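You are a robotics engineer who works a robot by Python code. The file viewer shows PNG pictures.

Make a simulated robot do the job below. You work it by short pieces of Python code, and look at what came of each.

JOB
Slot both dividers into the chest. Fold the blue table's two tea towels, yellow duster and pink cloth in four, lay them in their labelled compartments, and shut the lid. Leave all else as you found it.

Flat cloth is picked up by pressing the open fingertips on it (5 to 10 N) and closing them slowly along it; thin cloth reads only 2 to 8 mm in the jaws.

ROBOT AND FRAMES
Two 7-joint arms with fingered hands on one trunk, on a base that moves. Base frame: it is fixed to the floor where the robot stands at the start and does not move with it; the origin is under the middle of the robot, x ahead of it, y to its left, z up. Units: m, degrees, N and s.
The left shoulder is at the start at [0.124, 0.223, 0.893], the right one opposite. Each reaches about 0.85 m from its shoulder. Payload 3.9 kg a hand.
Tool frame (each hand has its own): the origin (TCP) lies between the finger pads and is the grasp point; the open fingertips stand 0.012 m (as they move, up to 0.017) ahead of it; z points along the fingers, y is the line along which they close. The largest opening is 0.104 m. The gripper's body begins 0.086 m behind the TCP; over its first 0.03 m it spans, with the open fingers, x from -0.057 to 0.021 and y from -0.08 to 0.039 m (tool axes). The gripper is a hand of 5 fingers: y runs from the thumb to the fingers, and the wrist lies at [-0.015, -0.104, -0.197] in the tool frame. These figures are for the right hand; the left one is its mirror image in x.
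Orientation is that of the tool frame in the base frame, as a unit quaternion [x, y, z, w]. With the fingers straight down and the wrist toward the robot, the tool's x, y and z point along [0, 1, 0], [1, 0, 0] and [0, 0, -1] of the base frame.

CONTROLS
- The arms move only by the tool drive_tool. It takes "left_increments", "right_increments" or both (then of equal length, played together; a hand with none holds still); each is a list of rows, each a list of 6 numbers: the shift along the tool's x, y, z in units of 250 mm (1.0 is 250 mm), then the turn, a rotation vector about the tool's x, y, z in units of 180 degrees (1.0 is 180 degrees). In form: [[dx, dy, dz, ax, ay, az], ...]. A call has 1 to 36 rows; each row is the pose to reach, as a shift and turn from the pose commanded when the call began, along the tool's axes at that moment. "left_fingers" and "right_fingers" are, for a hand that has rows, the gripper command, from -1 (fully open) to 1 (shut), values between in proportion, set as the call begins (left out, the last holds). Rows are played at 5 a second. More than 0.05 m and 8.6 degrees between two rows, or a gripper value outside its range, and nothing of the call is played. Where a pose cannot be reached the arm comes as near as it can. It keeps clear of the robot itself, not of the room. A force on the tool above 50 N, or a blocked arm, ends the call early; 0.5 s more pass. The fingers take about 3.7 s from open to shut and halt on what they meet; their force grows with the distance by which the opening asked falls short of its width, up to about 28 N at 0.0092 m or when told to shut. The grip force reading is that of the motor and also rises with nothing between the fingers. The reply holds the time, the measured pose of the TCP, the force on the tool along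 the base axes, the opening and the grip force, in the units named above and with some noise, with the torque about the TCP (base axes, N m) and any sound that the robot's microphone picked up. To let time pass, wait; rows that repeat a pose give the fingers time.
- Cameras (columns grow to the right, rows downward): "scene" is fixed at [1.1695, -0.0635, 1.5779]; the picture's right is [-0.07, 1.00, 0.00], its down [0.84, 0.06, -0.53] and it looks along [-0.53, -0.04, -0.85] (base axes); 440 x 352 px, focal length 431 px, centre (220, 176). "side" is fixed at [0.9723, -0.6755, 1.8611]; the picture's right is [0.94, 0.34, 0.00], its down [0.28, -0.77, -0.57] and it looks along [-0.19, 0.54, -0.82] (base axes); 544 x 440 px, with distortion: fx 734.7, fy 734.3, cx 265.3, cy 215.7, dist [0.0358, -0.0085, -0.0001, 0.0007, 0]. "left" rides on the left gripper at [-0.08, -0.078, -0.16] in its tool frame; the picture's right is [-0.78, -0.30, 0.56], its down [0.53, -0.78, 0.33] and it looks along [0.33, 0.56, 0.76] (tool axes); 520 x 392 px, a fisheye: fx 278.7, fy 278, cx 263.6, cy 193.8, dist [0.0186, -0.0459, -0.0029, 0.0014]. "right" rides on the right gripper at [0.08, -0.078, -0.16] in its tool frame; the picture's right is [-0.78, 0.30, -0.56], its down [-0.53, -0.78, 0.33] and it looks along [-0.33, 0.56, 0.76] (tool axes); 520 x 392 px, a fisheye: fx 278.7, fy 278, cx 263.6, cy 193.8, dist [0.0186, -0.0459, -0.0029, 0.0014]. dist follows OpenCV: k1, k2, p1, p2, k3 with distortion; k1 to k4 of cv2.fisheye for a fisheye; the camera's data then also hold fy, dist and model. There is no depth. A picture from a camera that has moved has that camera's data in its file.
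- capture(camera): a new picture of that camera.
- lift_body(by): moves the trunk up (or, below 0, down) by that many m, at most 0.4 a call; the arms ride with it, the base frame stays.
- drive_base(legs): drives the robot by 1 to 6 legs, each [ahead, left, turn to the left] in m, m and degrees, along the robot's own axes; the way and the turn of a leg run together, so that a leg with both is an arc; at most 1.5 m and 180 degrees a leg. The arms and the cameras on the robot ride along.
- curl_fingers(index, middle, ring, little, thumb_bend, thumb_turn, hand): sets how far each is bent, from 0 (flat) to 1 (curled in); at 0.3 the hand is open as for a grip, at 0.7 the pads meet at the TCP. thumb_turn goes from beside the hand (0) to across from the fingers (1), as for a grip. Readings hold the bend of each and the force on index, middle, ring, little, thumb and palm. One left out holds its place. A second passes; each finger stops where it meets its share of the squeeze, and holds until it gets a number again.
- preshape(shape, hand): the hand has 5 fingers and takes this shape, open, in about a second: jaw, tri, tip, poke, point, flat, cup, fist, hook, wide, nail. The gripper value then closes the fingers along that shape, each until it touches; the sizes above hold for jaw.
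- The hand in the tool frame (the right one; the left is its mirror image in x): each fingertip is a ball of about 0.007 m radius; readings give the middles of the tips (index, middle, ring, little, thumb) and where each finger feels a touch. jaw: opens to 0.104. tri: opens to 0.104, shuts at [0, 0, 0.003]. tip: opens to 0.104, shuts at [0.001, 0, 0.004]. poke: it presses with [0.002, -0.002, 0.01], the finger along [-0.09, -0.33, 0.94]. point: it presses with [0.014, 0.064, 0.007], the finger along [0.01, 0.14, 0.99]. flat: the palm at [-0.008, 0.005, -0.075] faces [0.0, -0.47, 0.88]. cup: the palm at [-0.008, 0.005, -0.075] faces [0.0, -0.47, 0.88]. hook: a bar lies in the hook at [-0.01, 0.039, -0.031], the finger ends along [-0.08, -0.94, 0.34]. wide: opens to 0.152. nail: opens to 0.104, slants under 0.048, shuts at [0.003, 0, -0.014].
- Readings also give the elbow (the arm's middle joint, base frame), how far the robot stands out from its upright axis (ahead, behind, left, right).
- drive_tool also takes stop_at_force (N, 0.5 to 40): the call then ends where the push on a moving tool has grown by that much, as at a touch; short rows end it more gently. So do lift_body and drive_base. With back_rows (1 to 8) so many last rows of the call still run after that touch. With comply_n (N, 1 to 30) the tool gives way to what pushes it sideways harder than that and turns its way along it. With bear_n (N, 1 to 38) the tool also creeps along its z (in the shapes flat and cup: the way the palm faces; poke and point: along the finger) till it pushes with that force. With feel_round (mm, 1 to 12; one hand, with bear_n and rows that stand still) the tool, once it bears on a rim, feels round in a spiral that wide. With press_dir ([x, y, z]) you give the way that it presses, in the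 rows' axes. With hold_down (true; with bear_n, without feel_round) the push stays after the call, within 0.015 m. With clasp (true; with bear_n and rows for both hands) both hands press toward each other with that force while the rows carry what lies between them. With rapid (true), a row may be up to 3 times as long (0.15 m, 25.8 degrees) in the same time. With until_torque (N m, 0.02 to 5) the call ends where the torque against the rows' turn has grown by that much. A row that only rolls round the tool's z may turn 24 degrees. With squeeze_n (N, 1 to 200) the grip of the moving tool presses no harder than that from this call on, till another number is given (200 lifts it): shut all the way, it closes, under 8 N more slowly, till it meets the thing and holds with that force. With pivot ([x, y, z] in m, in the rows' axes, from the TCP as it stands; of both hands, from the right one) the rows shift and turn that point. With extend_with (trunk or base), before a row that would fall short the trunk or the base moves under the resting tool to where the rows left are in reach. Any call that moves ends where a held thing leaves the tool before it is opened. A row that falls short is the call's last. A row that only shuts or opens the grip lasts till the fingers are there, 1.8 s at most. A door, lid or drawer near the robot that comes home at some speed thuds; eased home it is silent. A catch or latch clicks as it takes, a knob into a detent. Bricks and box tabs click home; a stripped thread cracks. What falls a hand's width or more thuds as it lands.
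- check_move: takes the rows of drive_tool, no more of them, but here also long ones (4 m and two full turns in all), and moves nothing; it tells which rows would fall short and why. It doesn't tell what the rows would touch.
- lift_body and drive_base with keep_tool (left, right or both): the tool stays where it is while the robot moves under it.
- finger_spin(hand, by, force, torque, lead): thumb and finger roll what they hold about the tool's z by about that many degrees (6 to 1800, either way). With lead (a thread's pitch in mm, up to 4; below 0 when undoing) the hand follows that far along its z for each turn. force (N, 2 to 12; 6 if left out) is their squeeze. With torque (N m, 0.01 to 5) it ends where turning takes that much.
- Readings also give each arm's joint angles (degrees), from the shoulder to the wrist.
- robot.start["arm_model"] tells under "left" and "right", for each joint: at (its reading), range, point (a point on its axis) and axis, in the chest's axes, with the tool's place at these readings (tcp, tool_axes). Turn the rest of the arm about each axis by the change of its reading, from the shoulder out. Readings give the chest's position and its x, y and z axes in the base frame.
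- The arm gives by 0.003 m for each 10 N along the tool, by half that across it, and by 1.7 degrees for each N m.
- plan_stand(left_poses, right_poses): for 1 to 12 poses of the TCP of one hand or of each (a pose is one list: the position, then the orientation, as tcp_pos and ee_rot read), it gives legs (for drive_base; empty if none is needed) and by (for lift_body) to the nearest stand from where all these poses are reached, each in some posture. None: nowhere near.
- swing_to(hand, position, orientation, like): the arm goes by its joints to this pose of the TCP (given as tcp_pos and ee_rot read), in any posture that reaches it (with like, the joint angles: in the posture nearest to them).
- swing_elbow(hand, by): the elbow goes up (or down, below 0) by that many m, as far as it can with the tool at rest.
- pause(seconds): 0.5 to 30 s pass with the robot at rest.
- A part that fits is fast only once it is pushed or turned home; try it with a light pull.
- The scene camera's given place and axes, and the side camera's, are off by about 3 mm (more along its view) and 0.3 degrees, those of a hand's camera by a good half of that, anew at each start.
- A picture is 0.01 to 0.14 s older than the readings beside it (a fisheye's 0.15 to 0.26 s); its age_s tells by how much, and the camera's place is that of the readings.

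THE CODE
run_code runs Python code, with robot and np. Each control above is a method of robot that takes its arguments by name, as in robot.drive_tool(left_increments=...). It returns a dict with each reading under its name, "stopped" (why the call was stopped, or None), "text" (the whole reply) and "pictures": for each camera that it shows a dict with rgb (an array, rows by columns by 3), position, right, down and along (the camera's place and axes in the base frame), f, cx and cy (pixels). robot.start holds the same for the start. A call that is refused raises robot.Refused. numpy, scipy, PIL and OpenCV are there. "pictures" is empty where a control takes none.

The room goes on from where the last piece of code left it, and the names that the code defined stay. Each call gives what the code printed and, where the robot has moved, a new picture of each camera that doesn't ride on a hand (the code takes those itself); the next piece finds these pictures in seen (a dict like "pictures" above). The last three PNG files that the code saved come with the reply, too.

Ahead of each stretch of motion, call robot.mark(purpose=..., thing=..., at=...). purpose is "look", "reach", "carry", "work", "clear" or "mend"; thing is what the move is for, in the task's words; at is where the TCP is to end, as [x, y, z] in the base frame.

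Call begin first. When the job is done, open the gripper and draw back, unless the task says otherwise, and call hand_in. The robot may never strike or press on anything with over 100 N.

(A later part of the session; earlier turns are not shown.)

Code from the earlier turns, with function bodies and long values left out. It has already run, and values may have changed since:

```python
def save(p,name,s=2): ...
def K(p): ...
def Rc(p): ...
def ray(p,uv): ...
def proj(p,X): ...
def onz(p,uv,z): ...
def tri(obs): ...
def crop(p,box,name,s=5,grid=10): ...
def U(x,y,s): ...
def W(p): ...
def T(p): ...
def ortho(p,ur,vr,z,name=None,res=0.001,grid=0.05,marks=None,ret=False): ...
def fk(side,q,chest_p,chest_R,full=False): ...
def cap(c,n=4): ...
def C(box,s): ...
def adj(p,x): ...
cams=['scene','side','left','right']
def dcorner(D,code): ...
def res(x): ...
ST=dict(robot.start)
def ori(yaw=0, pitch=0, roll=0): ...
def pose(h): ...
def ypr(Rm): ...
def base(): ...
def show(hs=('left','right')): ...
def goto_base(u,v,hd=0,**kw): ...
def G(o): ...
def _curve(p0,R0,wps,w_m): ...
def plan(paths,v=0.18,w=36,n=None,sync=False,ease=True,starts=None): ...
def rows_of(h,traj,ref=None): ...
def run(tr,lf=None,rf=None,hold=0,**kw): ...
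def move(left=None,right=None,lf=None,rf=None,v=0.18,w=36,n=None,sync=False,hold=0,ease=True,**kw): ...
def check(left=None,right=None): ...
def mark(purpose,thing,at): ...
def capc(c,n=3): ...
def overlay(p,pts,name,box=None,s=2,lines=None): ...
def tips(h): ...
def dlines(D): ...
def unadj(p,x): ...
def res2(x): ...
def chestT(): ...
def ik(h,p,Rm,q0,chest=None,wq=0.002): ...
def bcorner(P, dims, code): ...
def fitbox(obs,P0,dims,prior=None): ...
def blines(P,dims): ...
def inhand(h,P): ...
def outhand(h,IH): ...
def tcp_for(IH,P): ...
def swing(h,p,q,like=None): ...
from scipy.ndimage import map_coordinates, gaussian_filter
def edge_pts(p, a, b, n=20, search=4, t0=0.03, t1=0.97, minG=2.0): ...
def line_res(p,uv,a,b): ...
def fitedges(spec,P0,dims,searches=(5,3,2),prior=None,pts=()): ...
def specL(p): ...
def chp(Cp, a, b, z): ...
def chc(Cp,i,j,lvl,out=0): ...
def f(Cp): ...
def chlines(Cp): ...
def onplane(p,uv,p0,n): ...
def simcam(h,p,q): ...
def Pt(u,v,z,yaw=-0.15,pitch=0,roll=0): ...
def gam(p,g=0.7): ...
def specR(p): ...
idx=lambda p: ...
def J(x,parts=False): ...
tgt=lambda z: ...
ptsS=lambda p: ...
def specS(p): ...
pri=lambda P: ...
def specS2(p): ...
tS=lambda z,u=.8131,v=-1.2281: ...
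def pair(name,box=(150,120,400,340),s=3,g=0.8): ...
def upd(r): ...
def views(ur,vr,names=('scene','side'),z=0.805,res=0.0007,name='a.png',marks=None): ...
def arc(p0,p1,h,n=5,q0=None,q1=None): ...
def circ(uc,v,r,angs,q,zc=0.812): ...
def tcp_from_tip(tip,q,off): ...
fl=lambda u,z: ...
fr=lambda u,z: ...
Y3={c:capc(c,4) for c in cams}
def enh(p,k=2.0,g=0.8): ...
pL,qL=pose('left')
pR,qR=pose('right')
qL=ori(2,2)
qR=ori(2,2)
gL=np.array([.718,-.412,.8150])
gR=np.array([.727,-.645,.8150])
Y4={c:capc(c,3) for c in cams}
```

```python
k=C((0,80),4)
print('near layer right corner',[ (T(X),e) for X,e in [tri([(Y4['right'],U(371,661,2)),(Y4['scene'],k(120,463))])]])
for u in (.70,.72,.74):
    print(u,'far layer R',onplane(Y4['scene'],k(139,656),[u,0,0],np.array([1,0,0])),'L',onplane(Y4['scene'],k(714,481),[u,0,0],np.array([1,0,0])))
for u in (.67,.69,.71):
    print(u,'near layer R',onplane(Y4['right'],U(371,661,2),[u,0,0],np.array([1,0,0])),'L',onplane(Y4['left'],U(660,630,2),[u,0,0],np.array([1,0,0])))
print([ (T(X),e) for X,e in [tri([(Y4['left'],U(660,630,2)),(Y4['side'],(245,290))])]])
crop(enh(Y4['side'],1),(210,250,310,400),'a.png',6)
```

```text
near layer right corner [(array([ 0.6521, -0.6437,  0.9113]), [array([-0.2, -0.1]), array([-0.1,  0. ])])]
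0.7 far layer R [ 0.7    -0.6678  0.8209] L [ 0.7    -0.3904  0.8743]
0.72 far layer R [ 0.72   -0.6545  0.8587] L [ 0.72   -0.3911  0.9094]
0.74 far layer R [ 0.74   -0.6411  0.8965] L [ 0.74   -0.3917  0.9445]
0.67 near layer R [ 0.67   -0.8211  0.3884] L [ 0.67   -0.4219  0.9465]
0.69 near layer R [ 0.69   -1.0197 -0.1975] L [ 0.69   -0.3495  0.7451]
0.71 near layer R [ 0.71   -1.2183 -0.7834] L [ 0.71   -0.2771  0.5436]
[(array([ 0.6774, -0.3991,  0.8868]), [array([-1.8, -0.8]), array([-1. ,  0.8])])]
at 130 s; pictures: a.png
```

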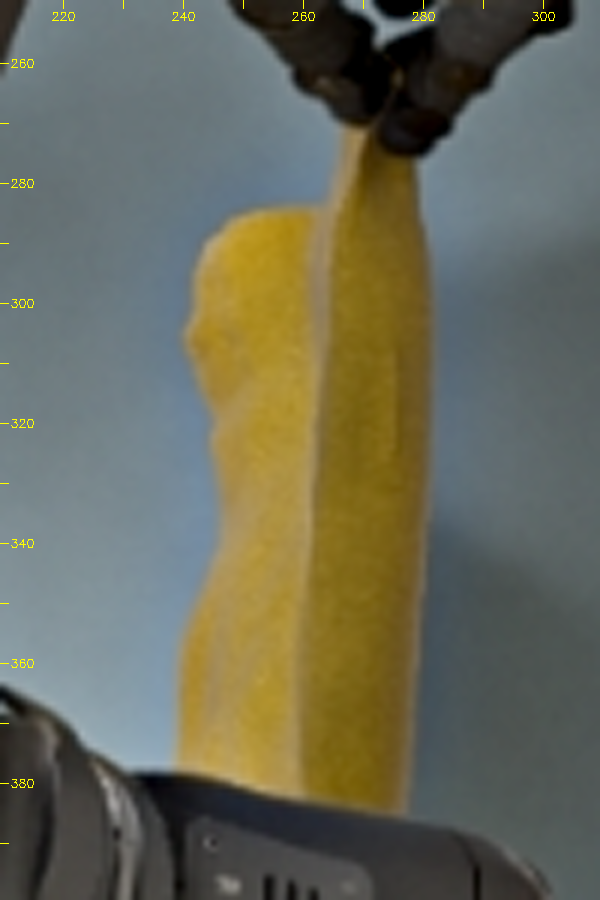

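```python
mark('work','yellow duster',[.86,-.644,.828])
path=lambda v:[([.735,v,.945],ori(0,3)),([.775,v,.900],ori(0,9)),([.825,v,.858],ori(0,16)),([.86,v,.830],ori(0,22))]
move(left=path(-.412),right=path(-.644),v=0.08); show()
pair('b.png',box=(150,120,520,392),s=2);views((0.6,0.95),(-0.72,-0.3),name='c.png');
```

```text
t 133.5 stopped: None | base [ 0.3033 -0.5146  0.    ] chest [ 0.2802 -0.5161  1.2122] [-0.326, 0.065]
  left [ 0.8606 -0.4124  0.8303] ypr [-0.2 21.6  0.1] F [-0.1 -0.5  0.2] M [ 0.02 -0.04  0.02] open 0.0 ff [0.0, 0.1, 0.0, 0.0, 0.1, 0.0] 
     q [69.2, 20.7, -81.1, 66.4, 59.4, -72.0, 48.0] elb [ 0.611  -0.1973  1.099 ]
  right [ 0.8608 -0.6451  0.8306] ypr [-0.3 21.8 -0.1] F [1.  0.6 0.9] M [-0.06  0.15  0.02] open 0.0 ff [0.0, 0.0, 0.1, 0.0, 0.0, 0.0] 
     q [77.9, 23.3, -97.2, 67.1, 71.2, -63.7, 50.0] elb [ 0.616  -0.8513  1.14  ]
at 133 s; pictures: scene, side, b.png, c.png
```

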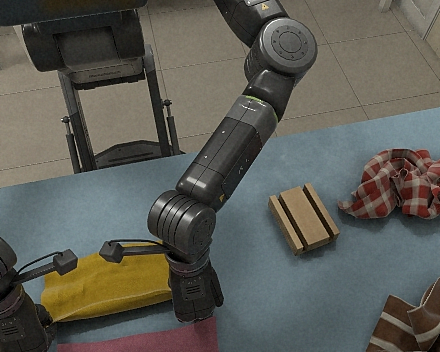

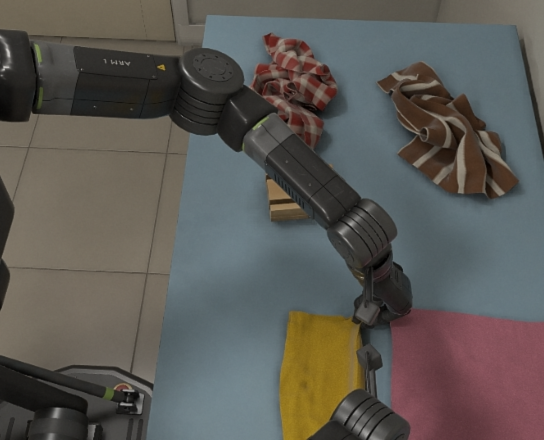

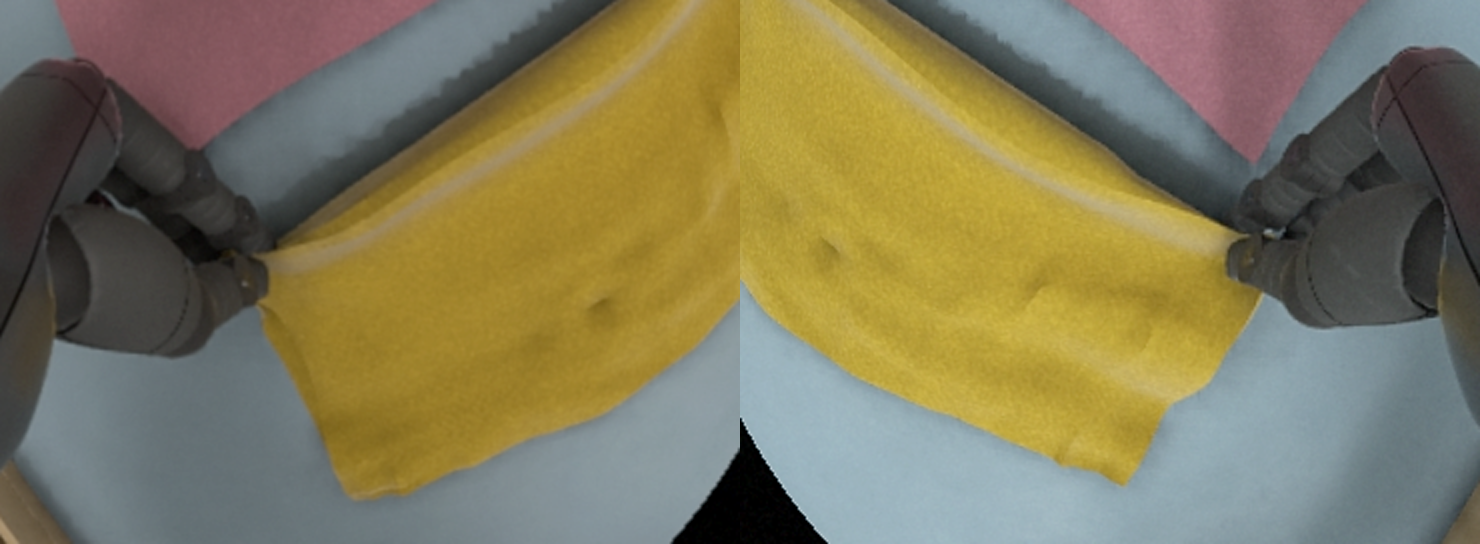

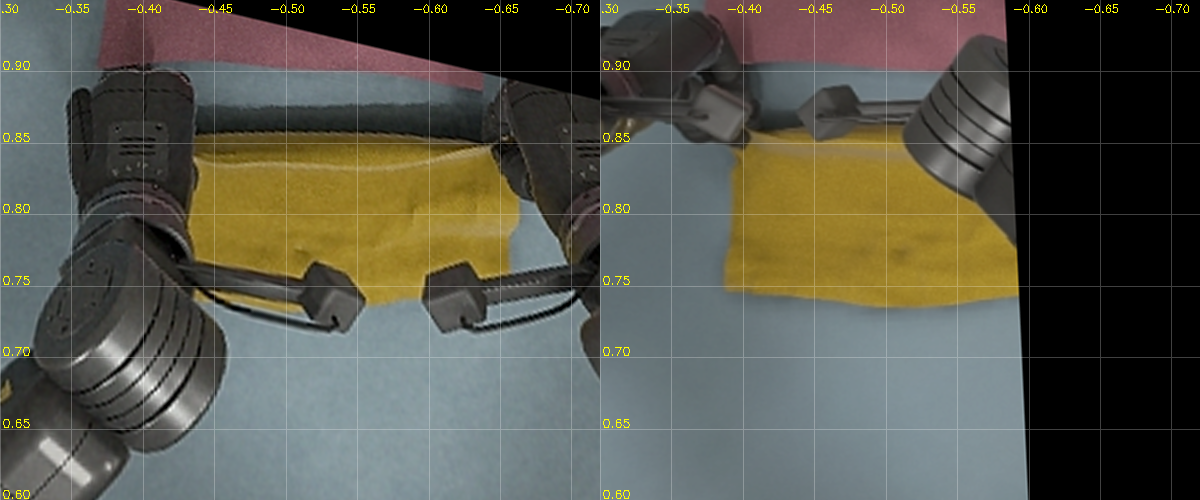

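```python
pL,qL=pose('left'); pR,qR=pose('right')
mark('clear','yellow duster',[.80,-.56,.92])
move(left=[(pL+[0,0,.004],None)],right=[(pR+[0,0,.004],None)],lf=G(.03),rf=G(.03),n=5)
move(left=[(pL+[0,0,.05],None),([.80,-.30,.95],ori(-20,0))],right=[(pR+[0,0,.05],None),([.80,-.60,.93],ori(45,0))],sync=True); show()
Y5=views((0.65,0.95),(-0.72,-0.3),names=('scene','side','left'),name='a.png')
save(enh(Y5['left'],.7),'b.png')
```

```text
t 138.1 stopped: None | base [ 0.3033 -0.5146  0.    ] chest [ 0.2787 -0.5151  1.2128] [-0.326, 0.065]
  left [ 0.8005 -0.3     0.9507] ypr [-19.9   0.1  -0.2] F [0.2 0.1 0.2] M [-0.    0.05 -0.03] open 0.0309 ff [0.0, 0.1, 0.0, 0.0, 0.1, 0.0] 
     q [70.7, 57.6, -76.1, 109.7, 57.7, -59.4, 37.0] elb [ 0.5008 -0.0276  1.151 ]
  right [ 0.8005 -0.6001  0.9306] ypr [45.1 -0.  -0.1] F [-0.1  0.   0. ] M [ 0.01 -0.01  0.  ] open 0.0324 ff [0.0, 0.0, 0.0, 0.0, 0.0, 0.1] 
     q [81.6, 40.6, -92.7, 101.2, 68.2, -47.6, 21.7] elb [ 0.5739 -0.9378  1.169 ]
at 138 s; pictures: scene, side, a.png, b.png
```

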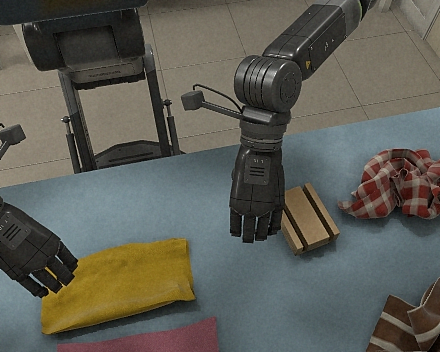

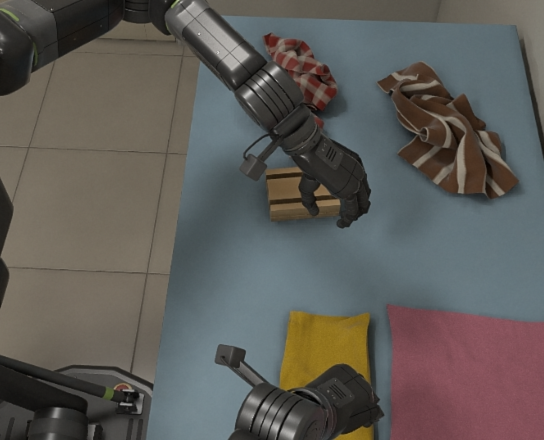

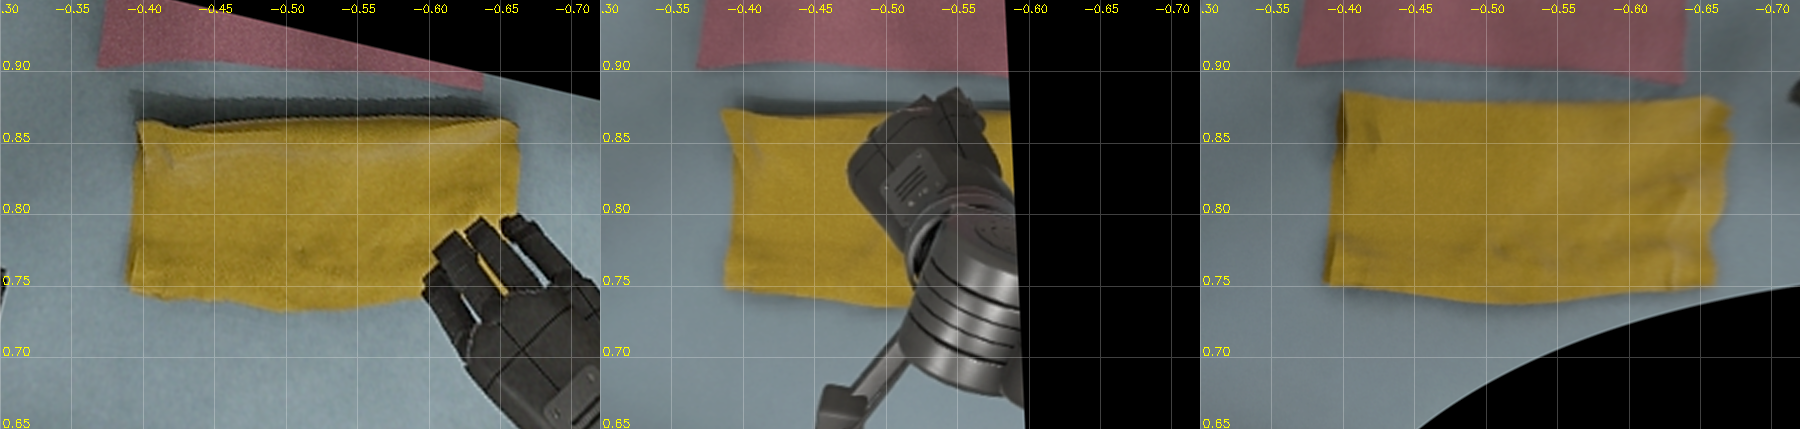

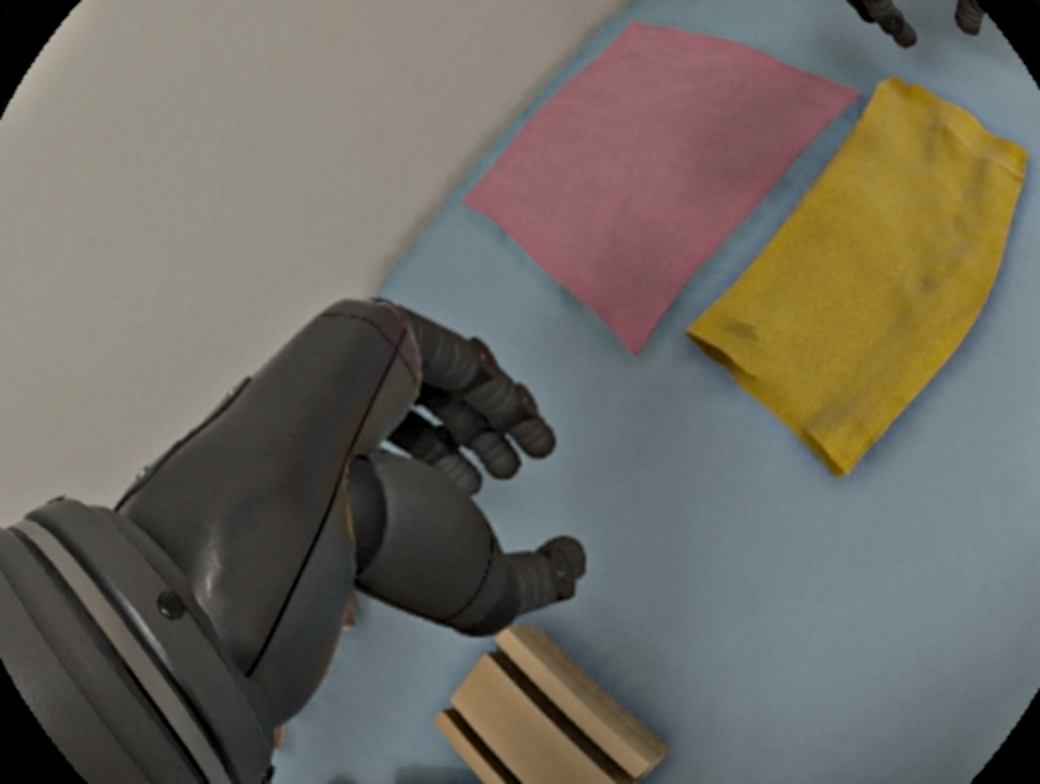

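```python
def cop(h):
    p,q=pose(h); F=q.T@T(ST[h+'_contact_force']); M=q.T@T(ST[h+'_moment'])
    return M[0]/F[2] if abs(F[2])>1.5 else 0.0, -F[2]
def press(hs,force=7,level=True):
    r=upd(robot.drive_tool(**{h+'_increments':[[0]*6]*4 for h in hs},bear_n=force))
    for it in range(2):
        a={}; need=False
        for h in hs:
            ry,F=cop(h); half=ST[h+'_opening']/2+.007
            d=-np.clip(ry/half,-1,1)*0.9*(.03/half) if abs(ry)>0.45*half else 0.0
            need|=(d!=0) or F<0.6*force; a[h+'_increments']=[[0,0,0,d/180,0,0]]*3
            print('  press',h,'F',round(F,1),'cop',round(ry,4),'z',pose(h)[0][2].round(4),'pitch',ypr(pose(h)[1])[1].round(1),'->',round(d,2))
        if not need or not level: break
        r=upd(robot.drive_tool(**a,bear_n=force))
    return r
def shut(hs,force=7,n=None):
    n=n or int(max(ST[h+'_opening'] for h in hs)/0.028*5*0.6)+2
    a={h+'_increments':[[0]*6]*n for h in hs}; a.update({h+'_fingers':1 for h in hs})
    return upd(robot.drive_tool(**a,bear_n=force))
g=np.array([.798,-.527,.819])
mark('reach','yellow duster',g)
move(right=[(g+[0,-.005,.04],ori(85,-.4)),(g,ori(90,-.4))],rf=G(.052))
mark('work','yellow duster',g)
press(['right'],8); show(['right'])
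shut(['right'],8); show(['right']); print(ST['right_fingertips'])
save(enh(capc('left'),.7),'a.png'); save(enh(capc('right'),.7),'b.png')
```

```text
press right F 10.2 cop -0.0037 z 0.8126 pitch -0.5 -> 0.0
t 141.6 stopped: None | base [ 0.3033 -0.5146  0.    ] chest [ 0.278  -0.5148  1.2115] [-0.326, 0.065]
  right [ 0.7977 -0.5251  0.8126] ypr [89.9 -0.5 -0.1] F [-1.  -0.9 10.2] M [-0.04  0.01  0.02] open 0.0513 ff [0.0, 0.1, 0.1, 0.1, 0.0, 0.0] 
     q [68.2, 20.9, -88.9, 67.9, 103.9, -50.1, -56.1] elb [ 0.6053 -0.8386  1.09  ]
t 145.4 stopped: None | base [ 0.3033 -0.5146  0.    ] chest [ 0.2786 -0.5149  1.2114] [-0.326, 0.065]
  right [ 0.7983 -0.525   0.8128] ypr [89.8 -0.3 -0.1] F [ 0.7 -1.2  7.8] M [-0.08 -0.03  0.  ] open 0.0 ff [0.0, 0.0, 0.1, 0.0, 0.0, 0.0] 
     q [68.3, 20.9, -88.9, 68.0, 103.7, -50.1, -55.8] elb [ 0.6053 -0.8386  1.091 ]
[[0.0063, 0.0019, 0.0045], [-0.0092, 0.0049, 0.0043], [-0.0267, 0.0002, 0.002], [-0.0431, 0.0022, -0.0121], [0.0007, -0.0125, 0.0033]]
at 145 s; pictures: scene, side, a.png, b.png
```

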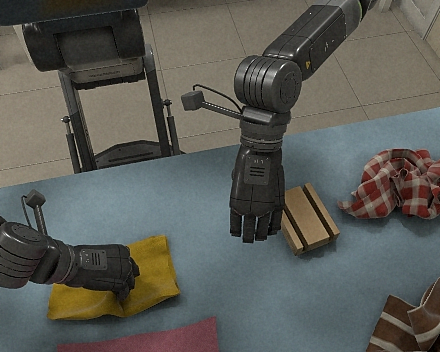

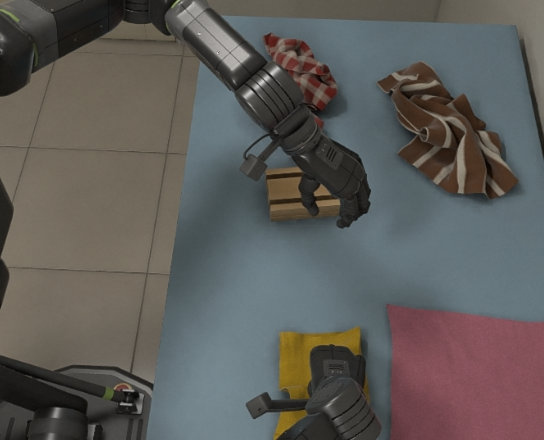

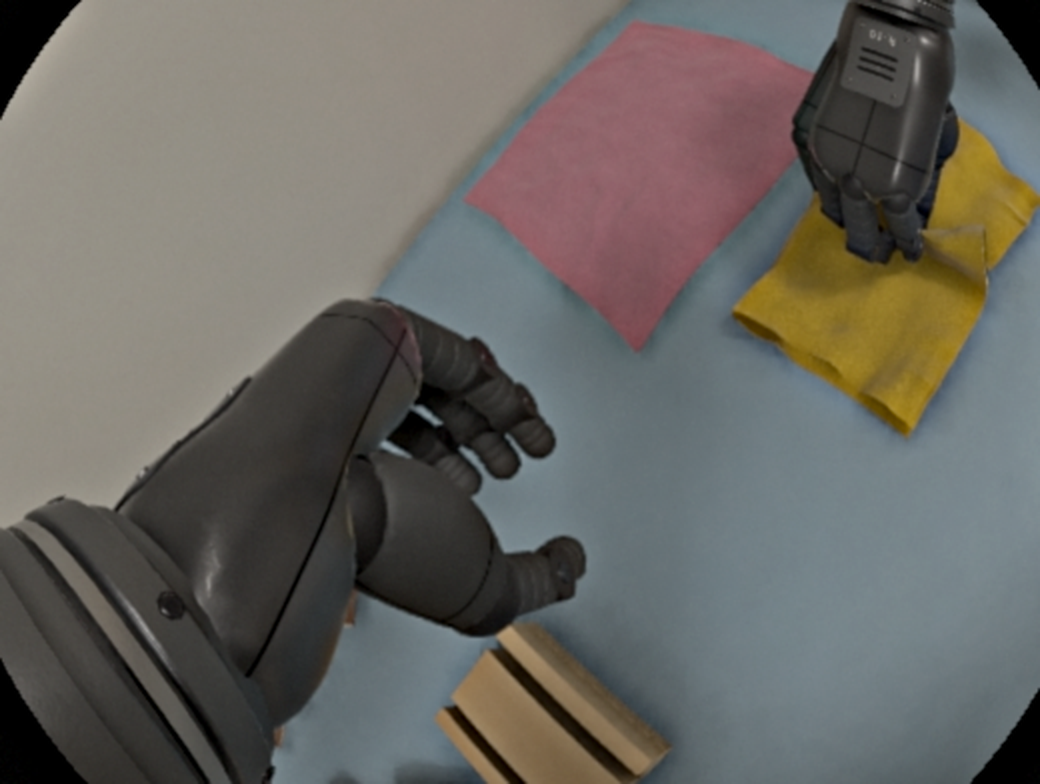

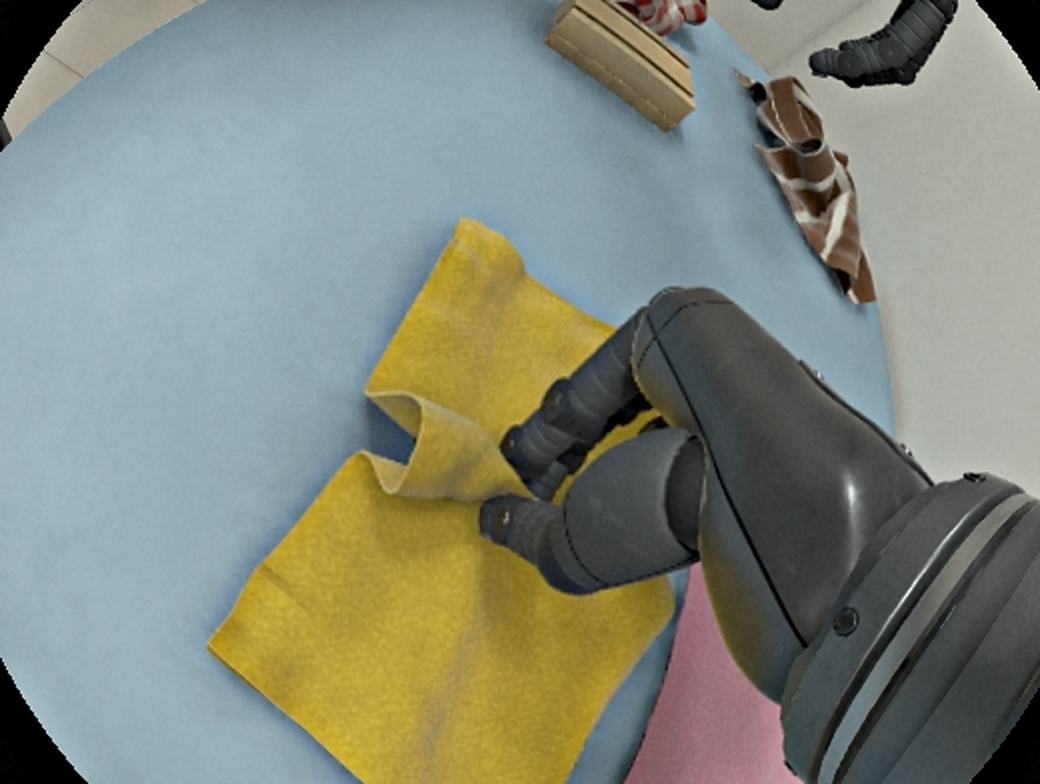

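```python
mark('carry','yellow duster',[.72,-1.19,.85])
p,q=pose('right')
move(right=[([.795,-.53,1.05],ori(90,0))],v=0.1); show(['right'])
Y6={c:capc(c,3) for c in cams}
crop(enh(Y6['scene'],.7),(0,150,220,352),'a.png',4)
save(enh(Y6['left'],.7),'b.png'); save(enh(Y6['right'],.7),'c.png')
```

```text
t 149.0 stopped: None | base [ 0.3033 -0.5146  0.    ] chest [ 0.2793 -0.5148  1.2123] [-0.326, 0.065]
  right [ 0.7948 -0.5317  1.0453] ypr [90.2 -0.1  0.1] F [ 0.3 -0.2  0. ] M [0.01 0.02 0.03] open 0.0 ff [0.0, 0.1, 0.0, 0.1, 0.0, 0.0] 
     q [89.1, 26.7, -81.4, 81.5, 109.8, -67.6, -39.1] elb [ 0.6177 -0.8696  1.206 ]
at 149 s; pictures: scene, side, a.png, b.png, c.png
```

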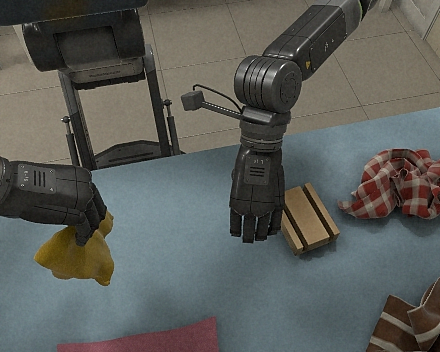

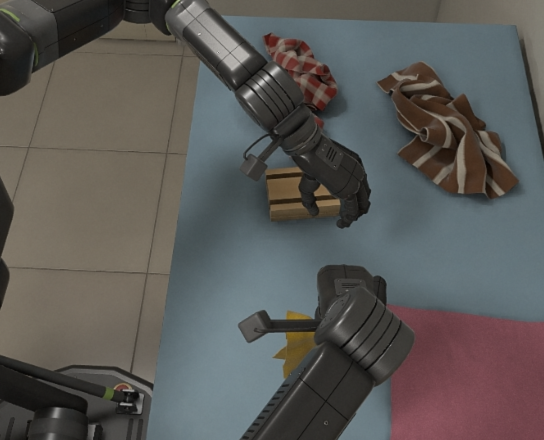

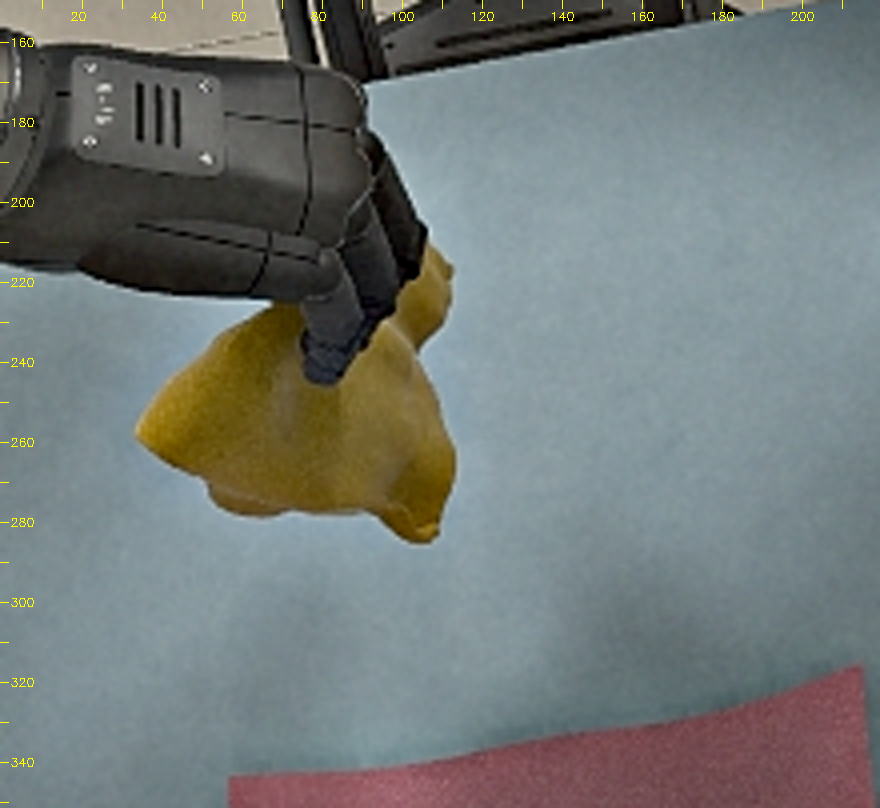

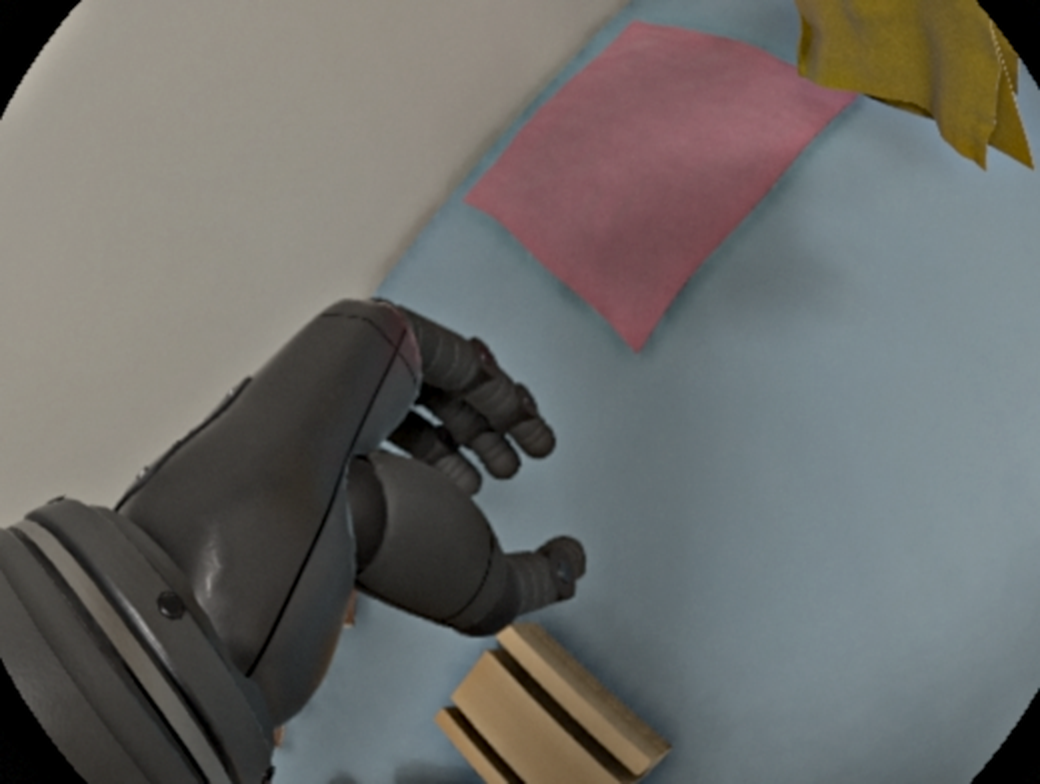

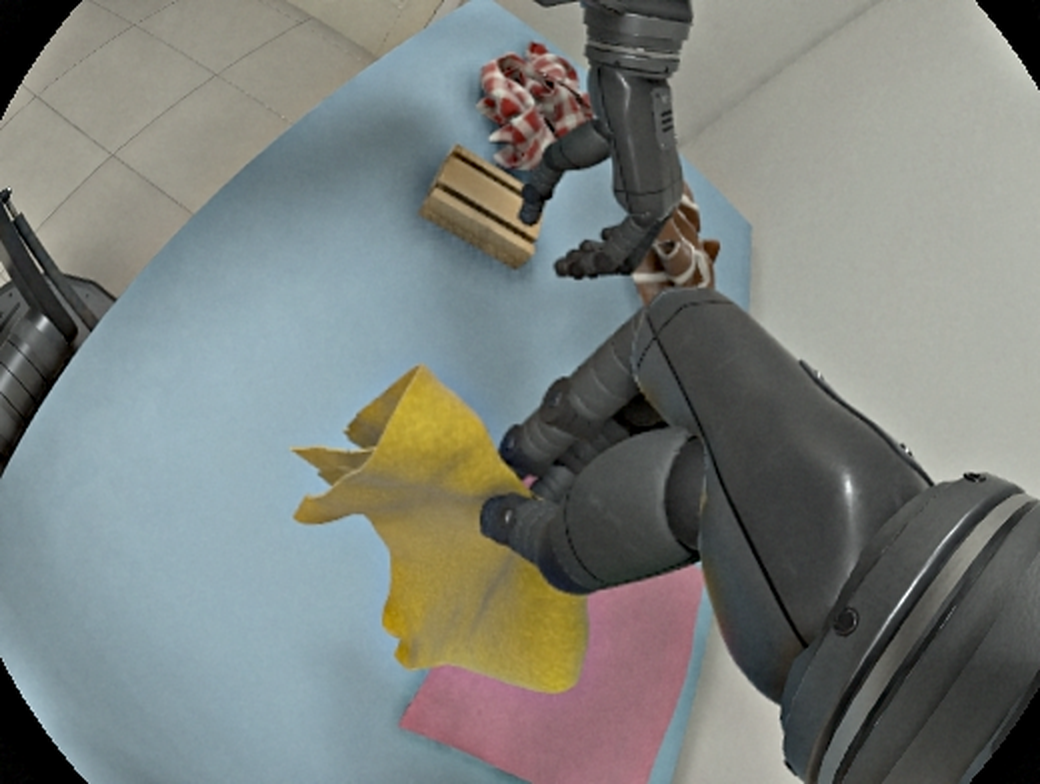

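```python
mark('look','yellow duster',[.82,-.30,.95])
move(left=[([.82,-.30,.95],ori(-85,-20))]); show(['left'])
save(enh(capc('left'),.7),'b.png')
```

```text
t 152.9 stopped: None | base [ 0.3033 -0.5146  0.    ] chest [ 0.2797 -0.5147  1.2114] [-0.326, 0.065]
  left [ 0.8204 -0.301   0.9505] ypr [-85.  -19.7   0. ] F [ 0.2 -0.1  0.3] M [ 0.04 -0.    0.  ] open 0.0309 ff [0.0, 0.0, 0.1, 0.0, 0.0, 0.0] 
     q [62.6, 48.6, -61.6, 71.3, 125.1, -70.5, -76.9] elb [ 0.5256 -0.0593  1.11  ]
at 153 s; pictures: scene, side, b.png
```

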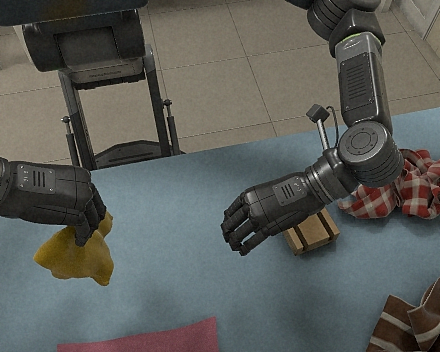

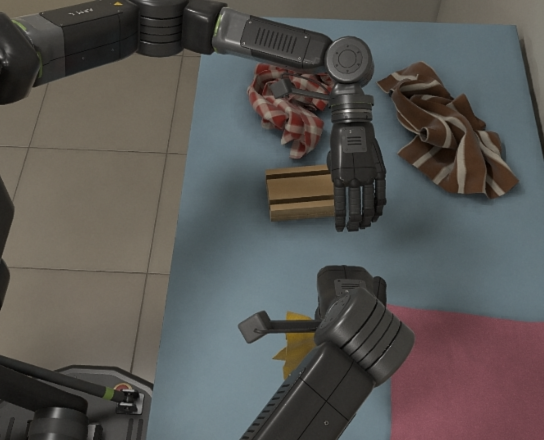

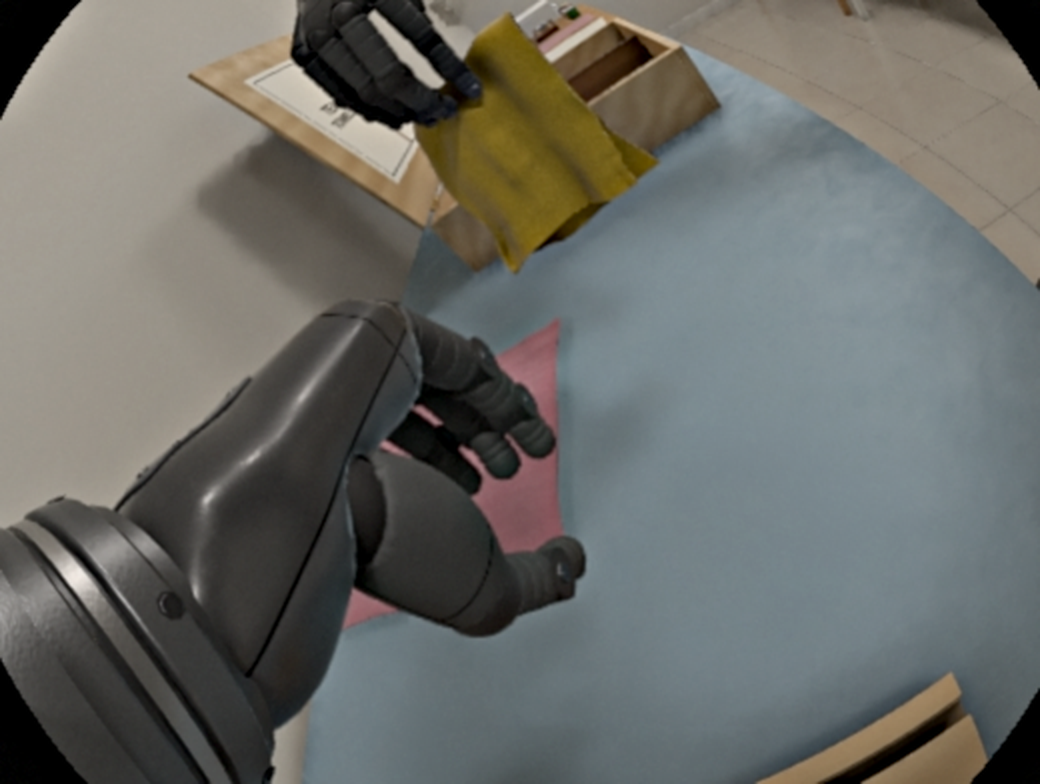

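```python
l=capc('left'); k=C((0,150),4)
for n,o in {'Lhalf far bottom':[(l,U(516,274,2)),(Y6['scene'],k(432,541))],'near bottom a':[(l,U(659,163,2)),(Y6['right'],U(292,449,2)),(Y6['side'],(273,358))],'spine near':[(l,U(509,13,2)),(Y6['right'],U(420,367,2))],'R tube':[(Y6['scene'],k(135,432)),(Y6['right'],U(565,692,2))],'near bottom b':[(Y6['right'],U(297,520,2)),(Y6['side'],(282,374))]}.items():
    X,e=tri(o); print(n,T(X),e)
```

```text
Lhalf far bottom [ 0.8502 -0.5225  0.9241] [array([ 0.1, -0.2]), array([0.1, 0.1])]
near bottom a [ 0.7264 -0.5243  0.9314] [array([ 0.2, -0.2]), array([-0.6, -0.5]), array([0.9, 0.1])]
spine near [ 0.742  -0.5236  1.0642] [array([-0.,  0.]), array([-0.1, -0. ])]
R tube [ 0.8394 -0.5912  1.0466] [array([-1.5,  0.7]), array([-0.3, -2.6])]
near bottom b [ 0.7392 -0.5663  0.9819] [array([-2. , -0.1]), array([ 1.2, -0.6])]
at 153 s; pictures: none, as the robot has not moved
```

```python
mark('carry','yellow duster',[.72,-1.19,.85])
move(left=[([.77,-.33,1.03],ori(-88,0))],right=[([.725,-.575,1.06],ori(90,0))],v=0.1)
goto_base(0.30,-1.175); show()
l,r_=capc('left'),capc('right')
save(enh(l,.5),'a.png'); save(enh(r_,.5),'b.png')
```

```text
t 159.0 stopped: None | base [ 0.2964 -1.1651 -0.6   ] chest [ 0.2706 -1.1624  1.2114] [-0.326, 0.066]
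  left [ 0.7629 -0.9818  1.0296] ypr [-88.4  -0.2   0.1] F [-0.  -0.4  0. ] M [ 0.06 -0.01  0.  ] open 0.0309 ff [0.0, 0.1, 0.0, 0.0, 0.0, 0.0] 
     q [78.8, 50.9, -69.4, 92.3, 110.2, -76.1, -49.0] elb [ 0.5319 -0.7022  1.172 ]
  right [ 0.716  -1.2263  1.0604] ypr [89.4  0.1  0. ] F [ 0.   0.  -0.4] M [ 0.03 -0.01  0.01] open 0.0 ff [0.0, 0.0, 0.1, 0.0, 0.0, 0.1] 
     q [91.3, 39.8, -81.9, 101.9, 110.0, -65.6, -30.6] elb [ 0.567  -1.5861  1.216 ]
at 160 s; pictures: scene, side, a.png, b.png
```

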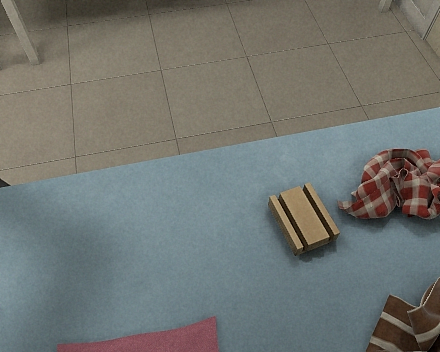

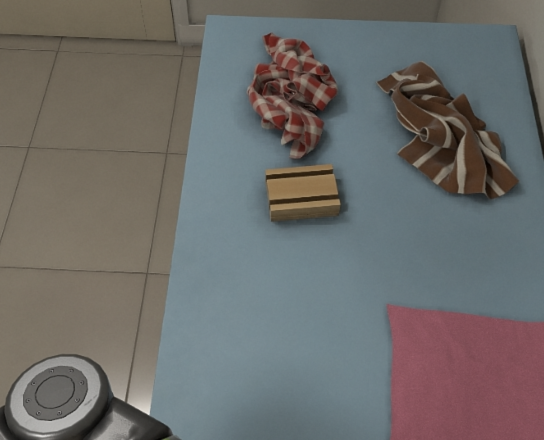

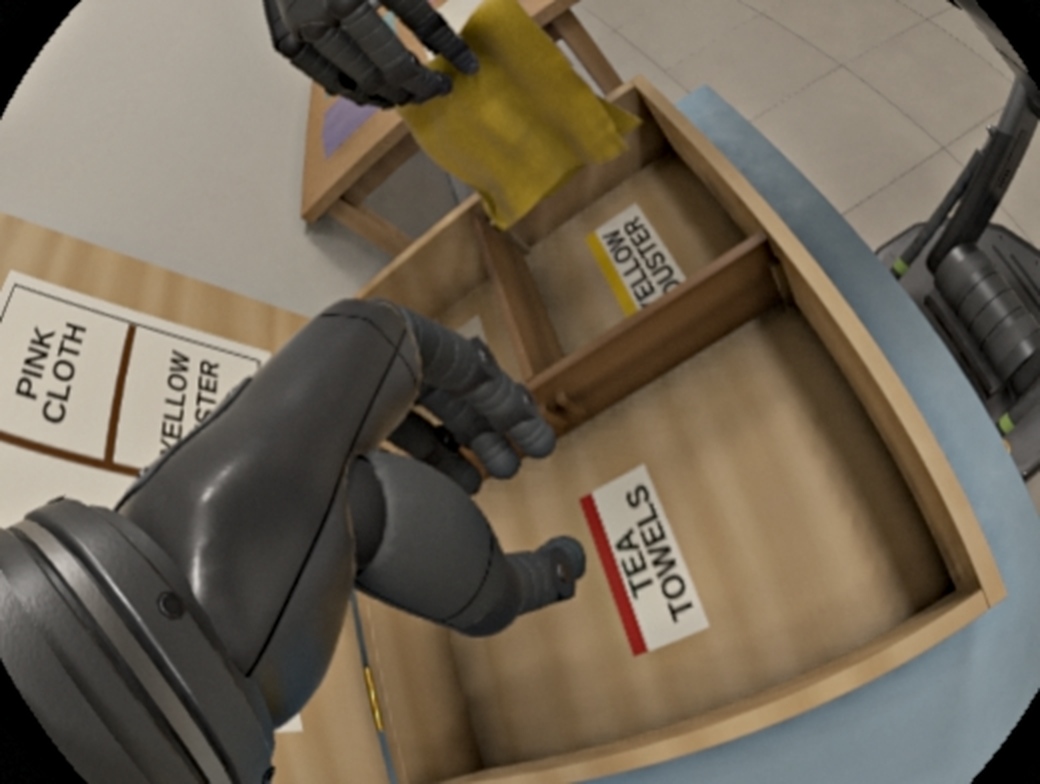

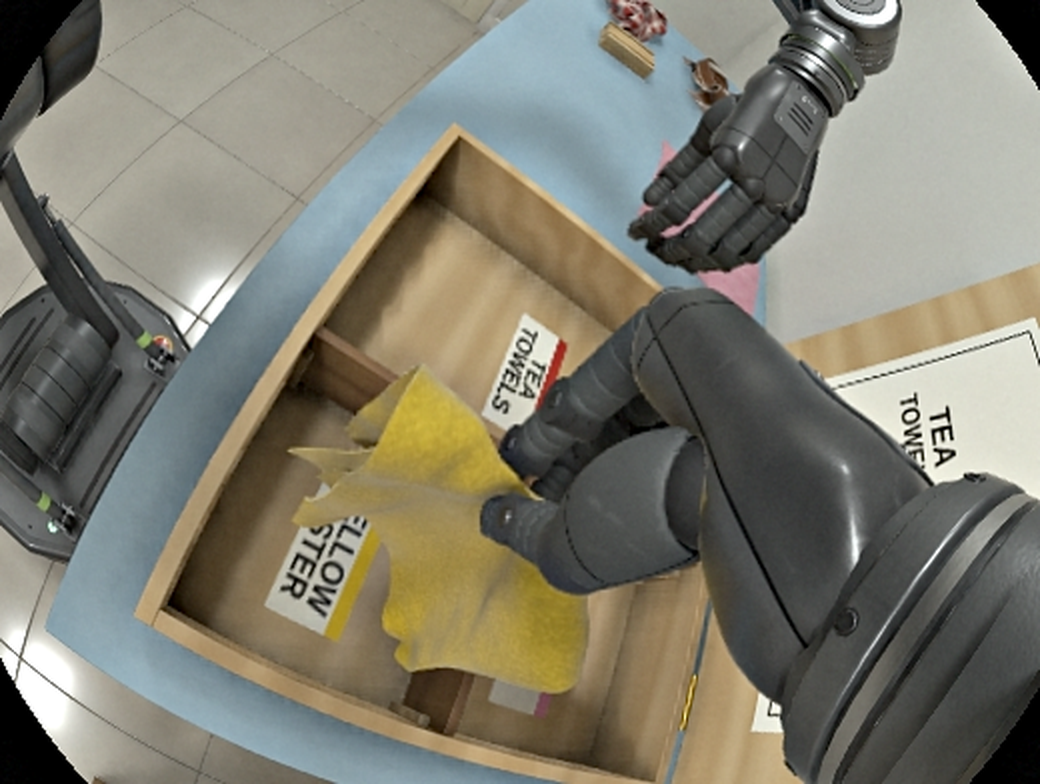

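```python
move(right=[([.719,-1.245,.995],ori(90,0)),([.719,-1.285,.962],ori(90,0)),([.719,-1.312,.945],ori(90,0)),([.719,-1.312,.934],ori(90,0))],v=0.08); show(['right'])
l,r_=capc('left'),capc('right')
crop(enh(l,.5),(160,0,420,220),'a.png',4); crop(enh(r_,.5),(80,120,380,392),'b.png',3)
```

```text
t 163.8 stopped: None | base [ 0.2965 -1.1653 -0.6   ] chest [ 0.2705 -1.1644  1.2109] [-0.326, 0.066]
  right [ 0.7194 -1.3124  0.9342] ypr [89.9  0.1  0.1] F [-0.1 -0.2  0. ] M [ 0.04 -0.01  0.02] open 0.0 ff [0.1, 0.0, 0.1, 0.0, 0.0, 0.0] 
     q [76.6, 50.5, -84.5, 100.2, 107.2, -59.6, -49.4] elb [ 0.5198 -1.6312  1.157 ]
at 164 s; pictures: scene, side, a.png, b.png
```

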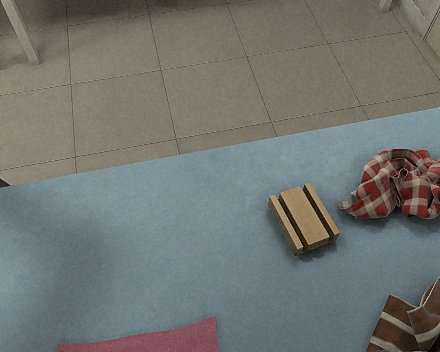

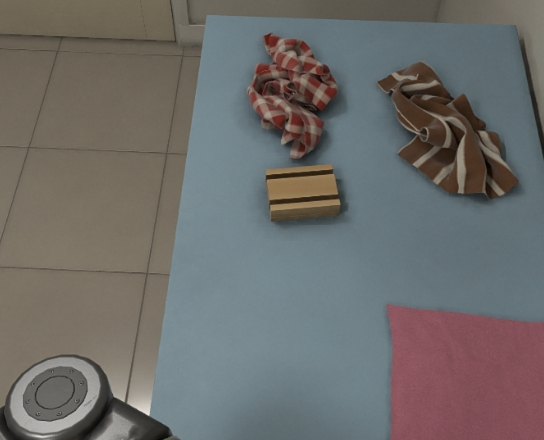

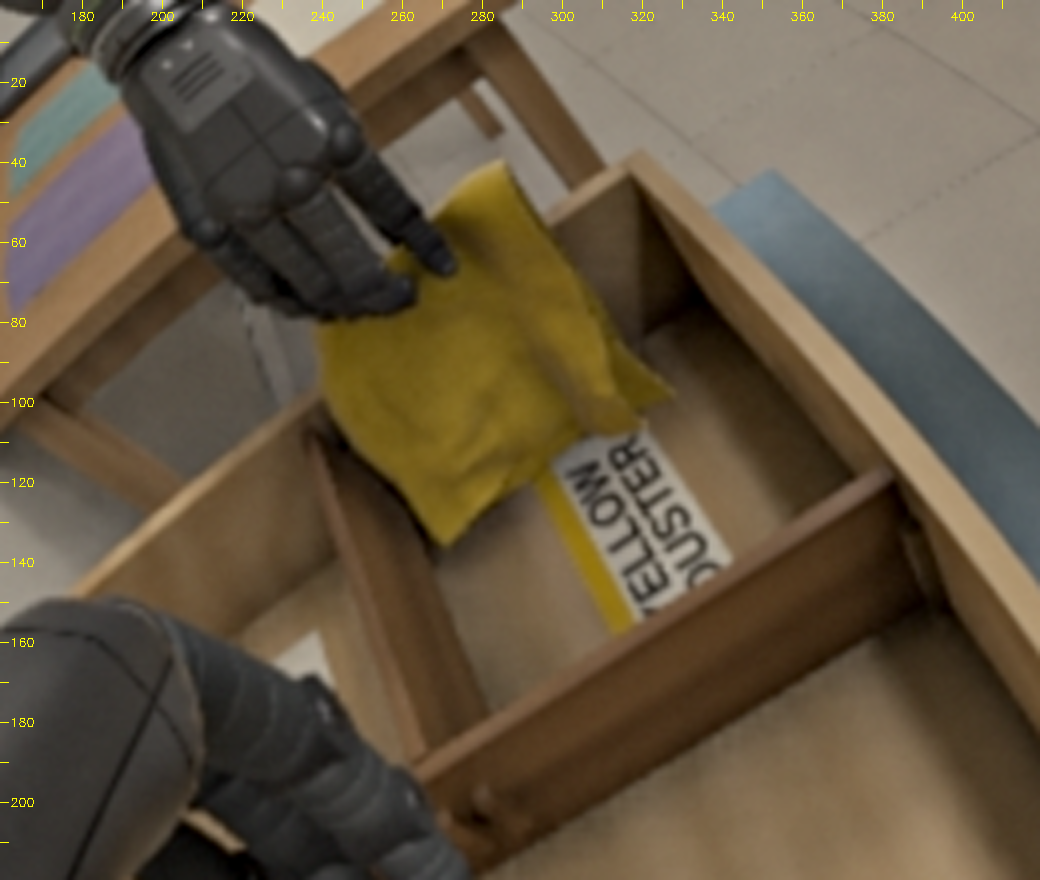

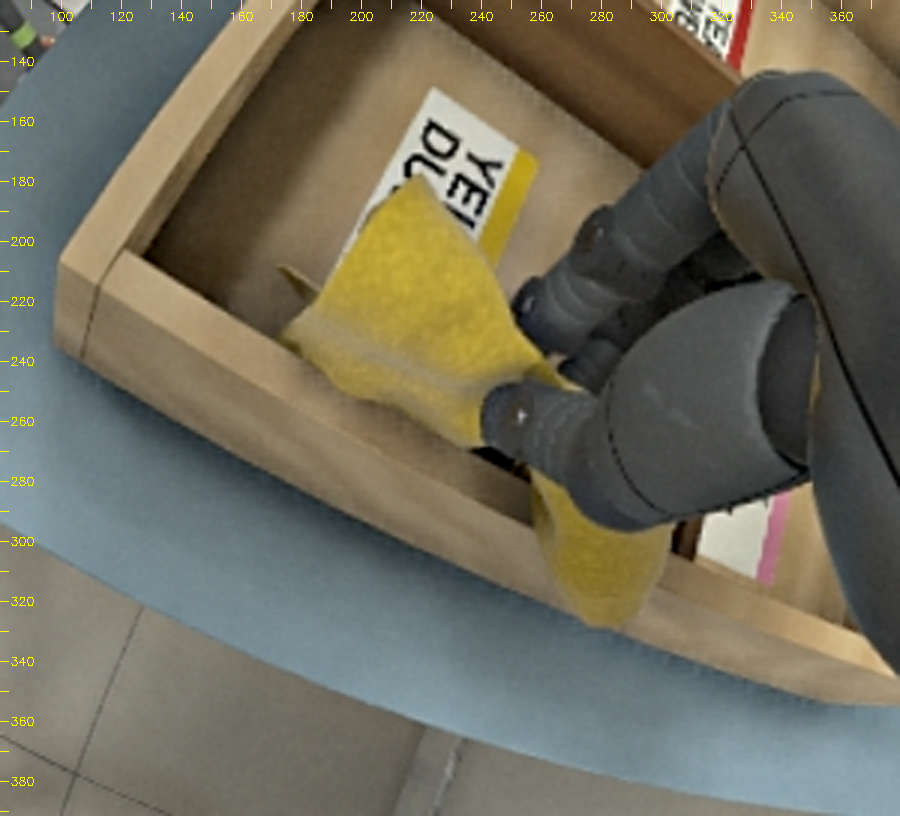

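```python
k=C((160,0),4)
for q_ in [(445,545),(640,425),(675,395)]: print(T(onz(l,k(*q_),.815)),T(onz(l,k(*q_),.83)))
print(T(tri([(l,k(675,395)),(r_,C((80,120),3)(277,266))])[0]))
```

```text
[ 0.7981 -1.2871  0.815 ] [ 0.7934 -1.272   0.83  ]
[ 0.6878 -1.2783  0.815 ] [ 0.6875 -1.2635  0.83  ]
[ 0.6662 -1.2816  0.815 ] [ 0.6668 -1.2668  0.83  ]
[ 0.6669 -1.2749  0.8218]
at 164 s; pictures: none, as the robot has not moved
```

```python
wp=[([u,-1.283+.116*np.cos(np.radians(a)),.814+.116*np.sin(np.radians(a))],ori(90,pt)) for a,u,pt in [(88,.717,0),(72,.714,2),(55,.712,4),(40,.711,4),(28,.711,3)]]
move(right=wp,v=0.07); show(['right'])
l,r_=capc('left'),capc('right')
crop(enh(l,.5),(160,0,420,220),'a.png',4); crop(enh(r_,.5),(60,120,400,392),'b.png',3)
```

```text
t 167.6 stopped: None | base [ 0.2965 -1.1653 -0.6   ] chest [ 0.2707 -1.1635  1.2113] [-0.326, 0.066]
  right [ 0.7105 -1.1805  0.8692] ypr [90.1  2.9 -0.3] F [-0.4 -0.3 -0.3] M [ 0.05 -0.06 -0.01] open 0.0 ff [0.1, 0.0, 0.0, 0.1, 0.0, 0.0] 
     q [74.3, 30.3, -92.4, 95.5, 91.3, -50.3, -31.4] elb [ 0.5845 -1.5392  1.126 ]
at 168 s; pictures: scene, side, a.png, b.png
```

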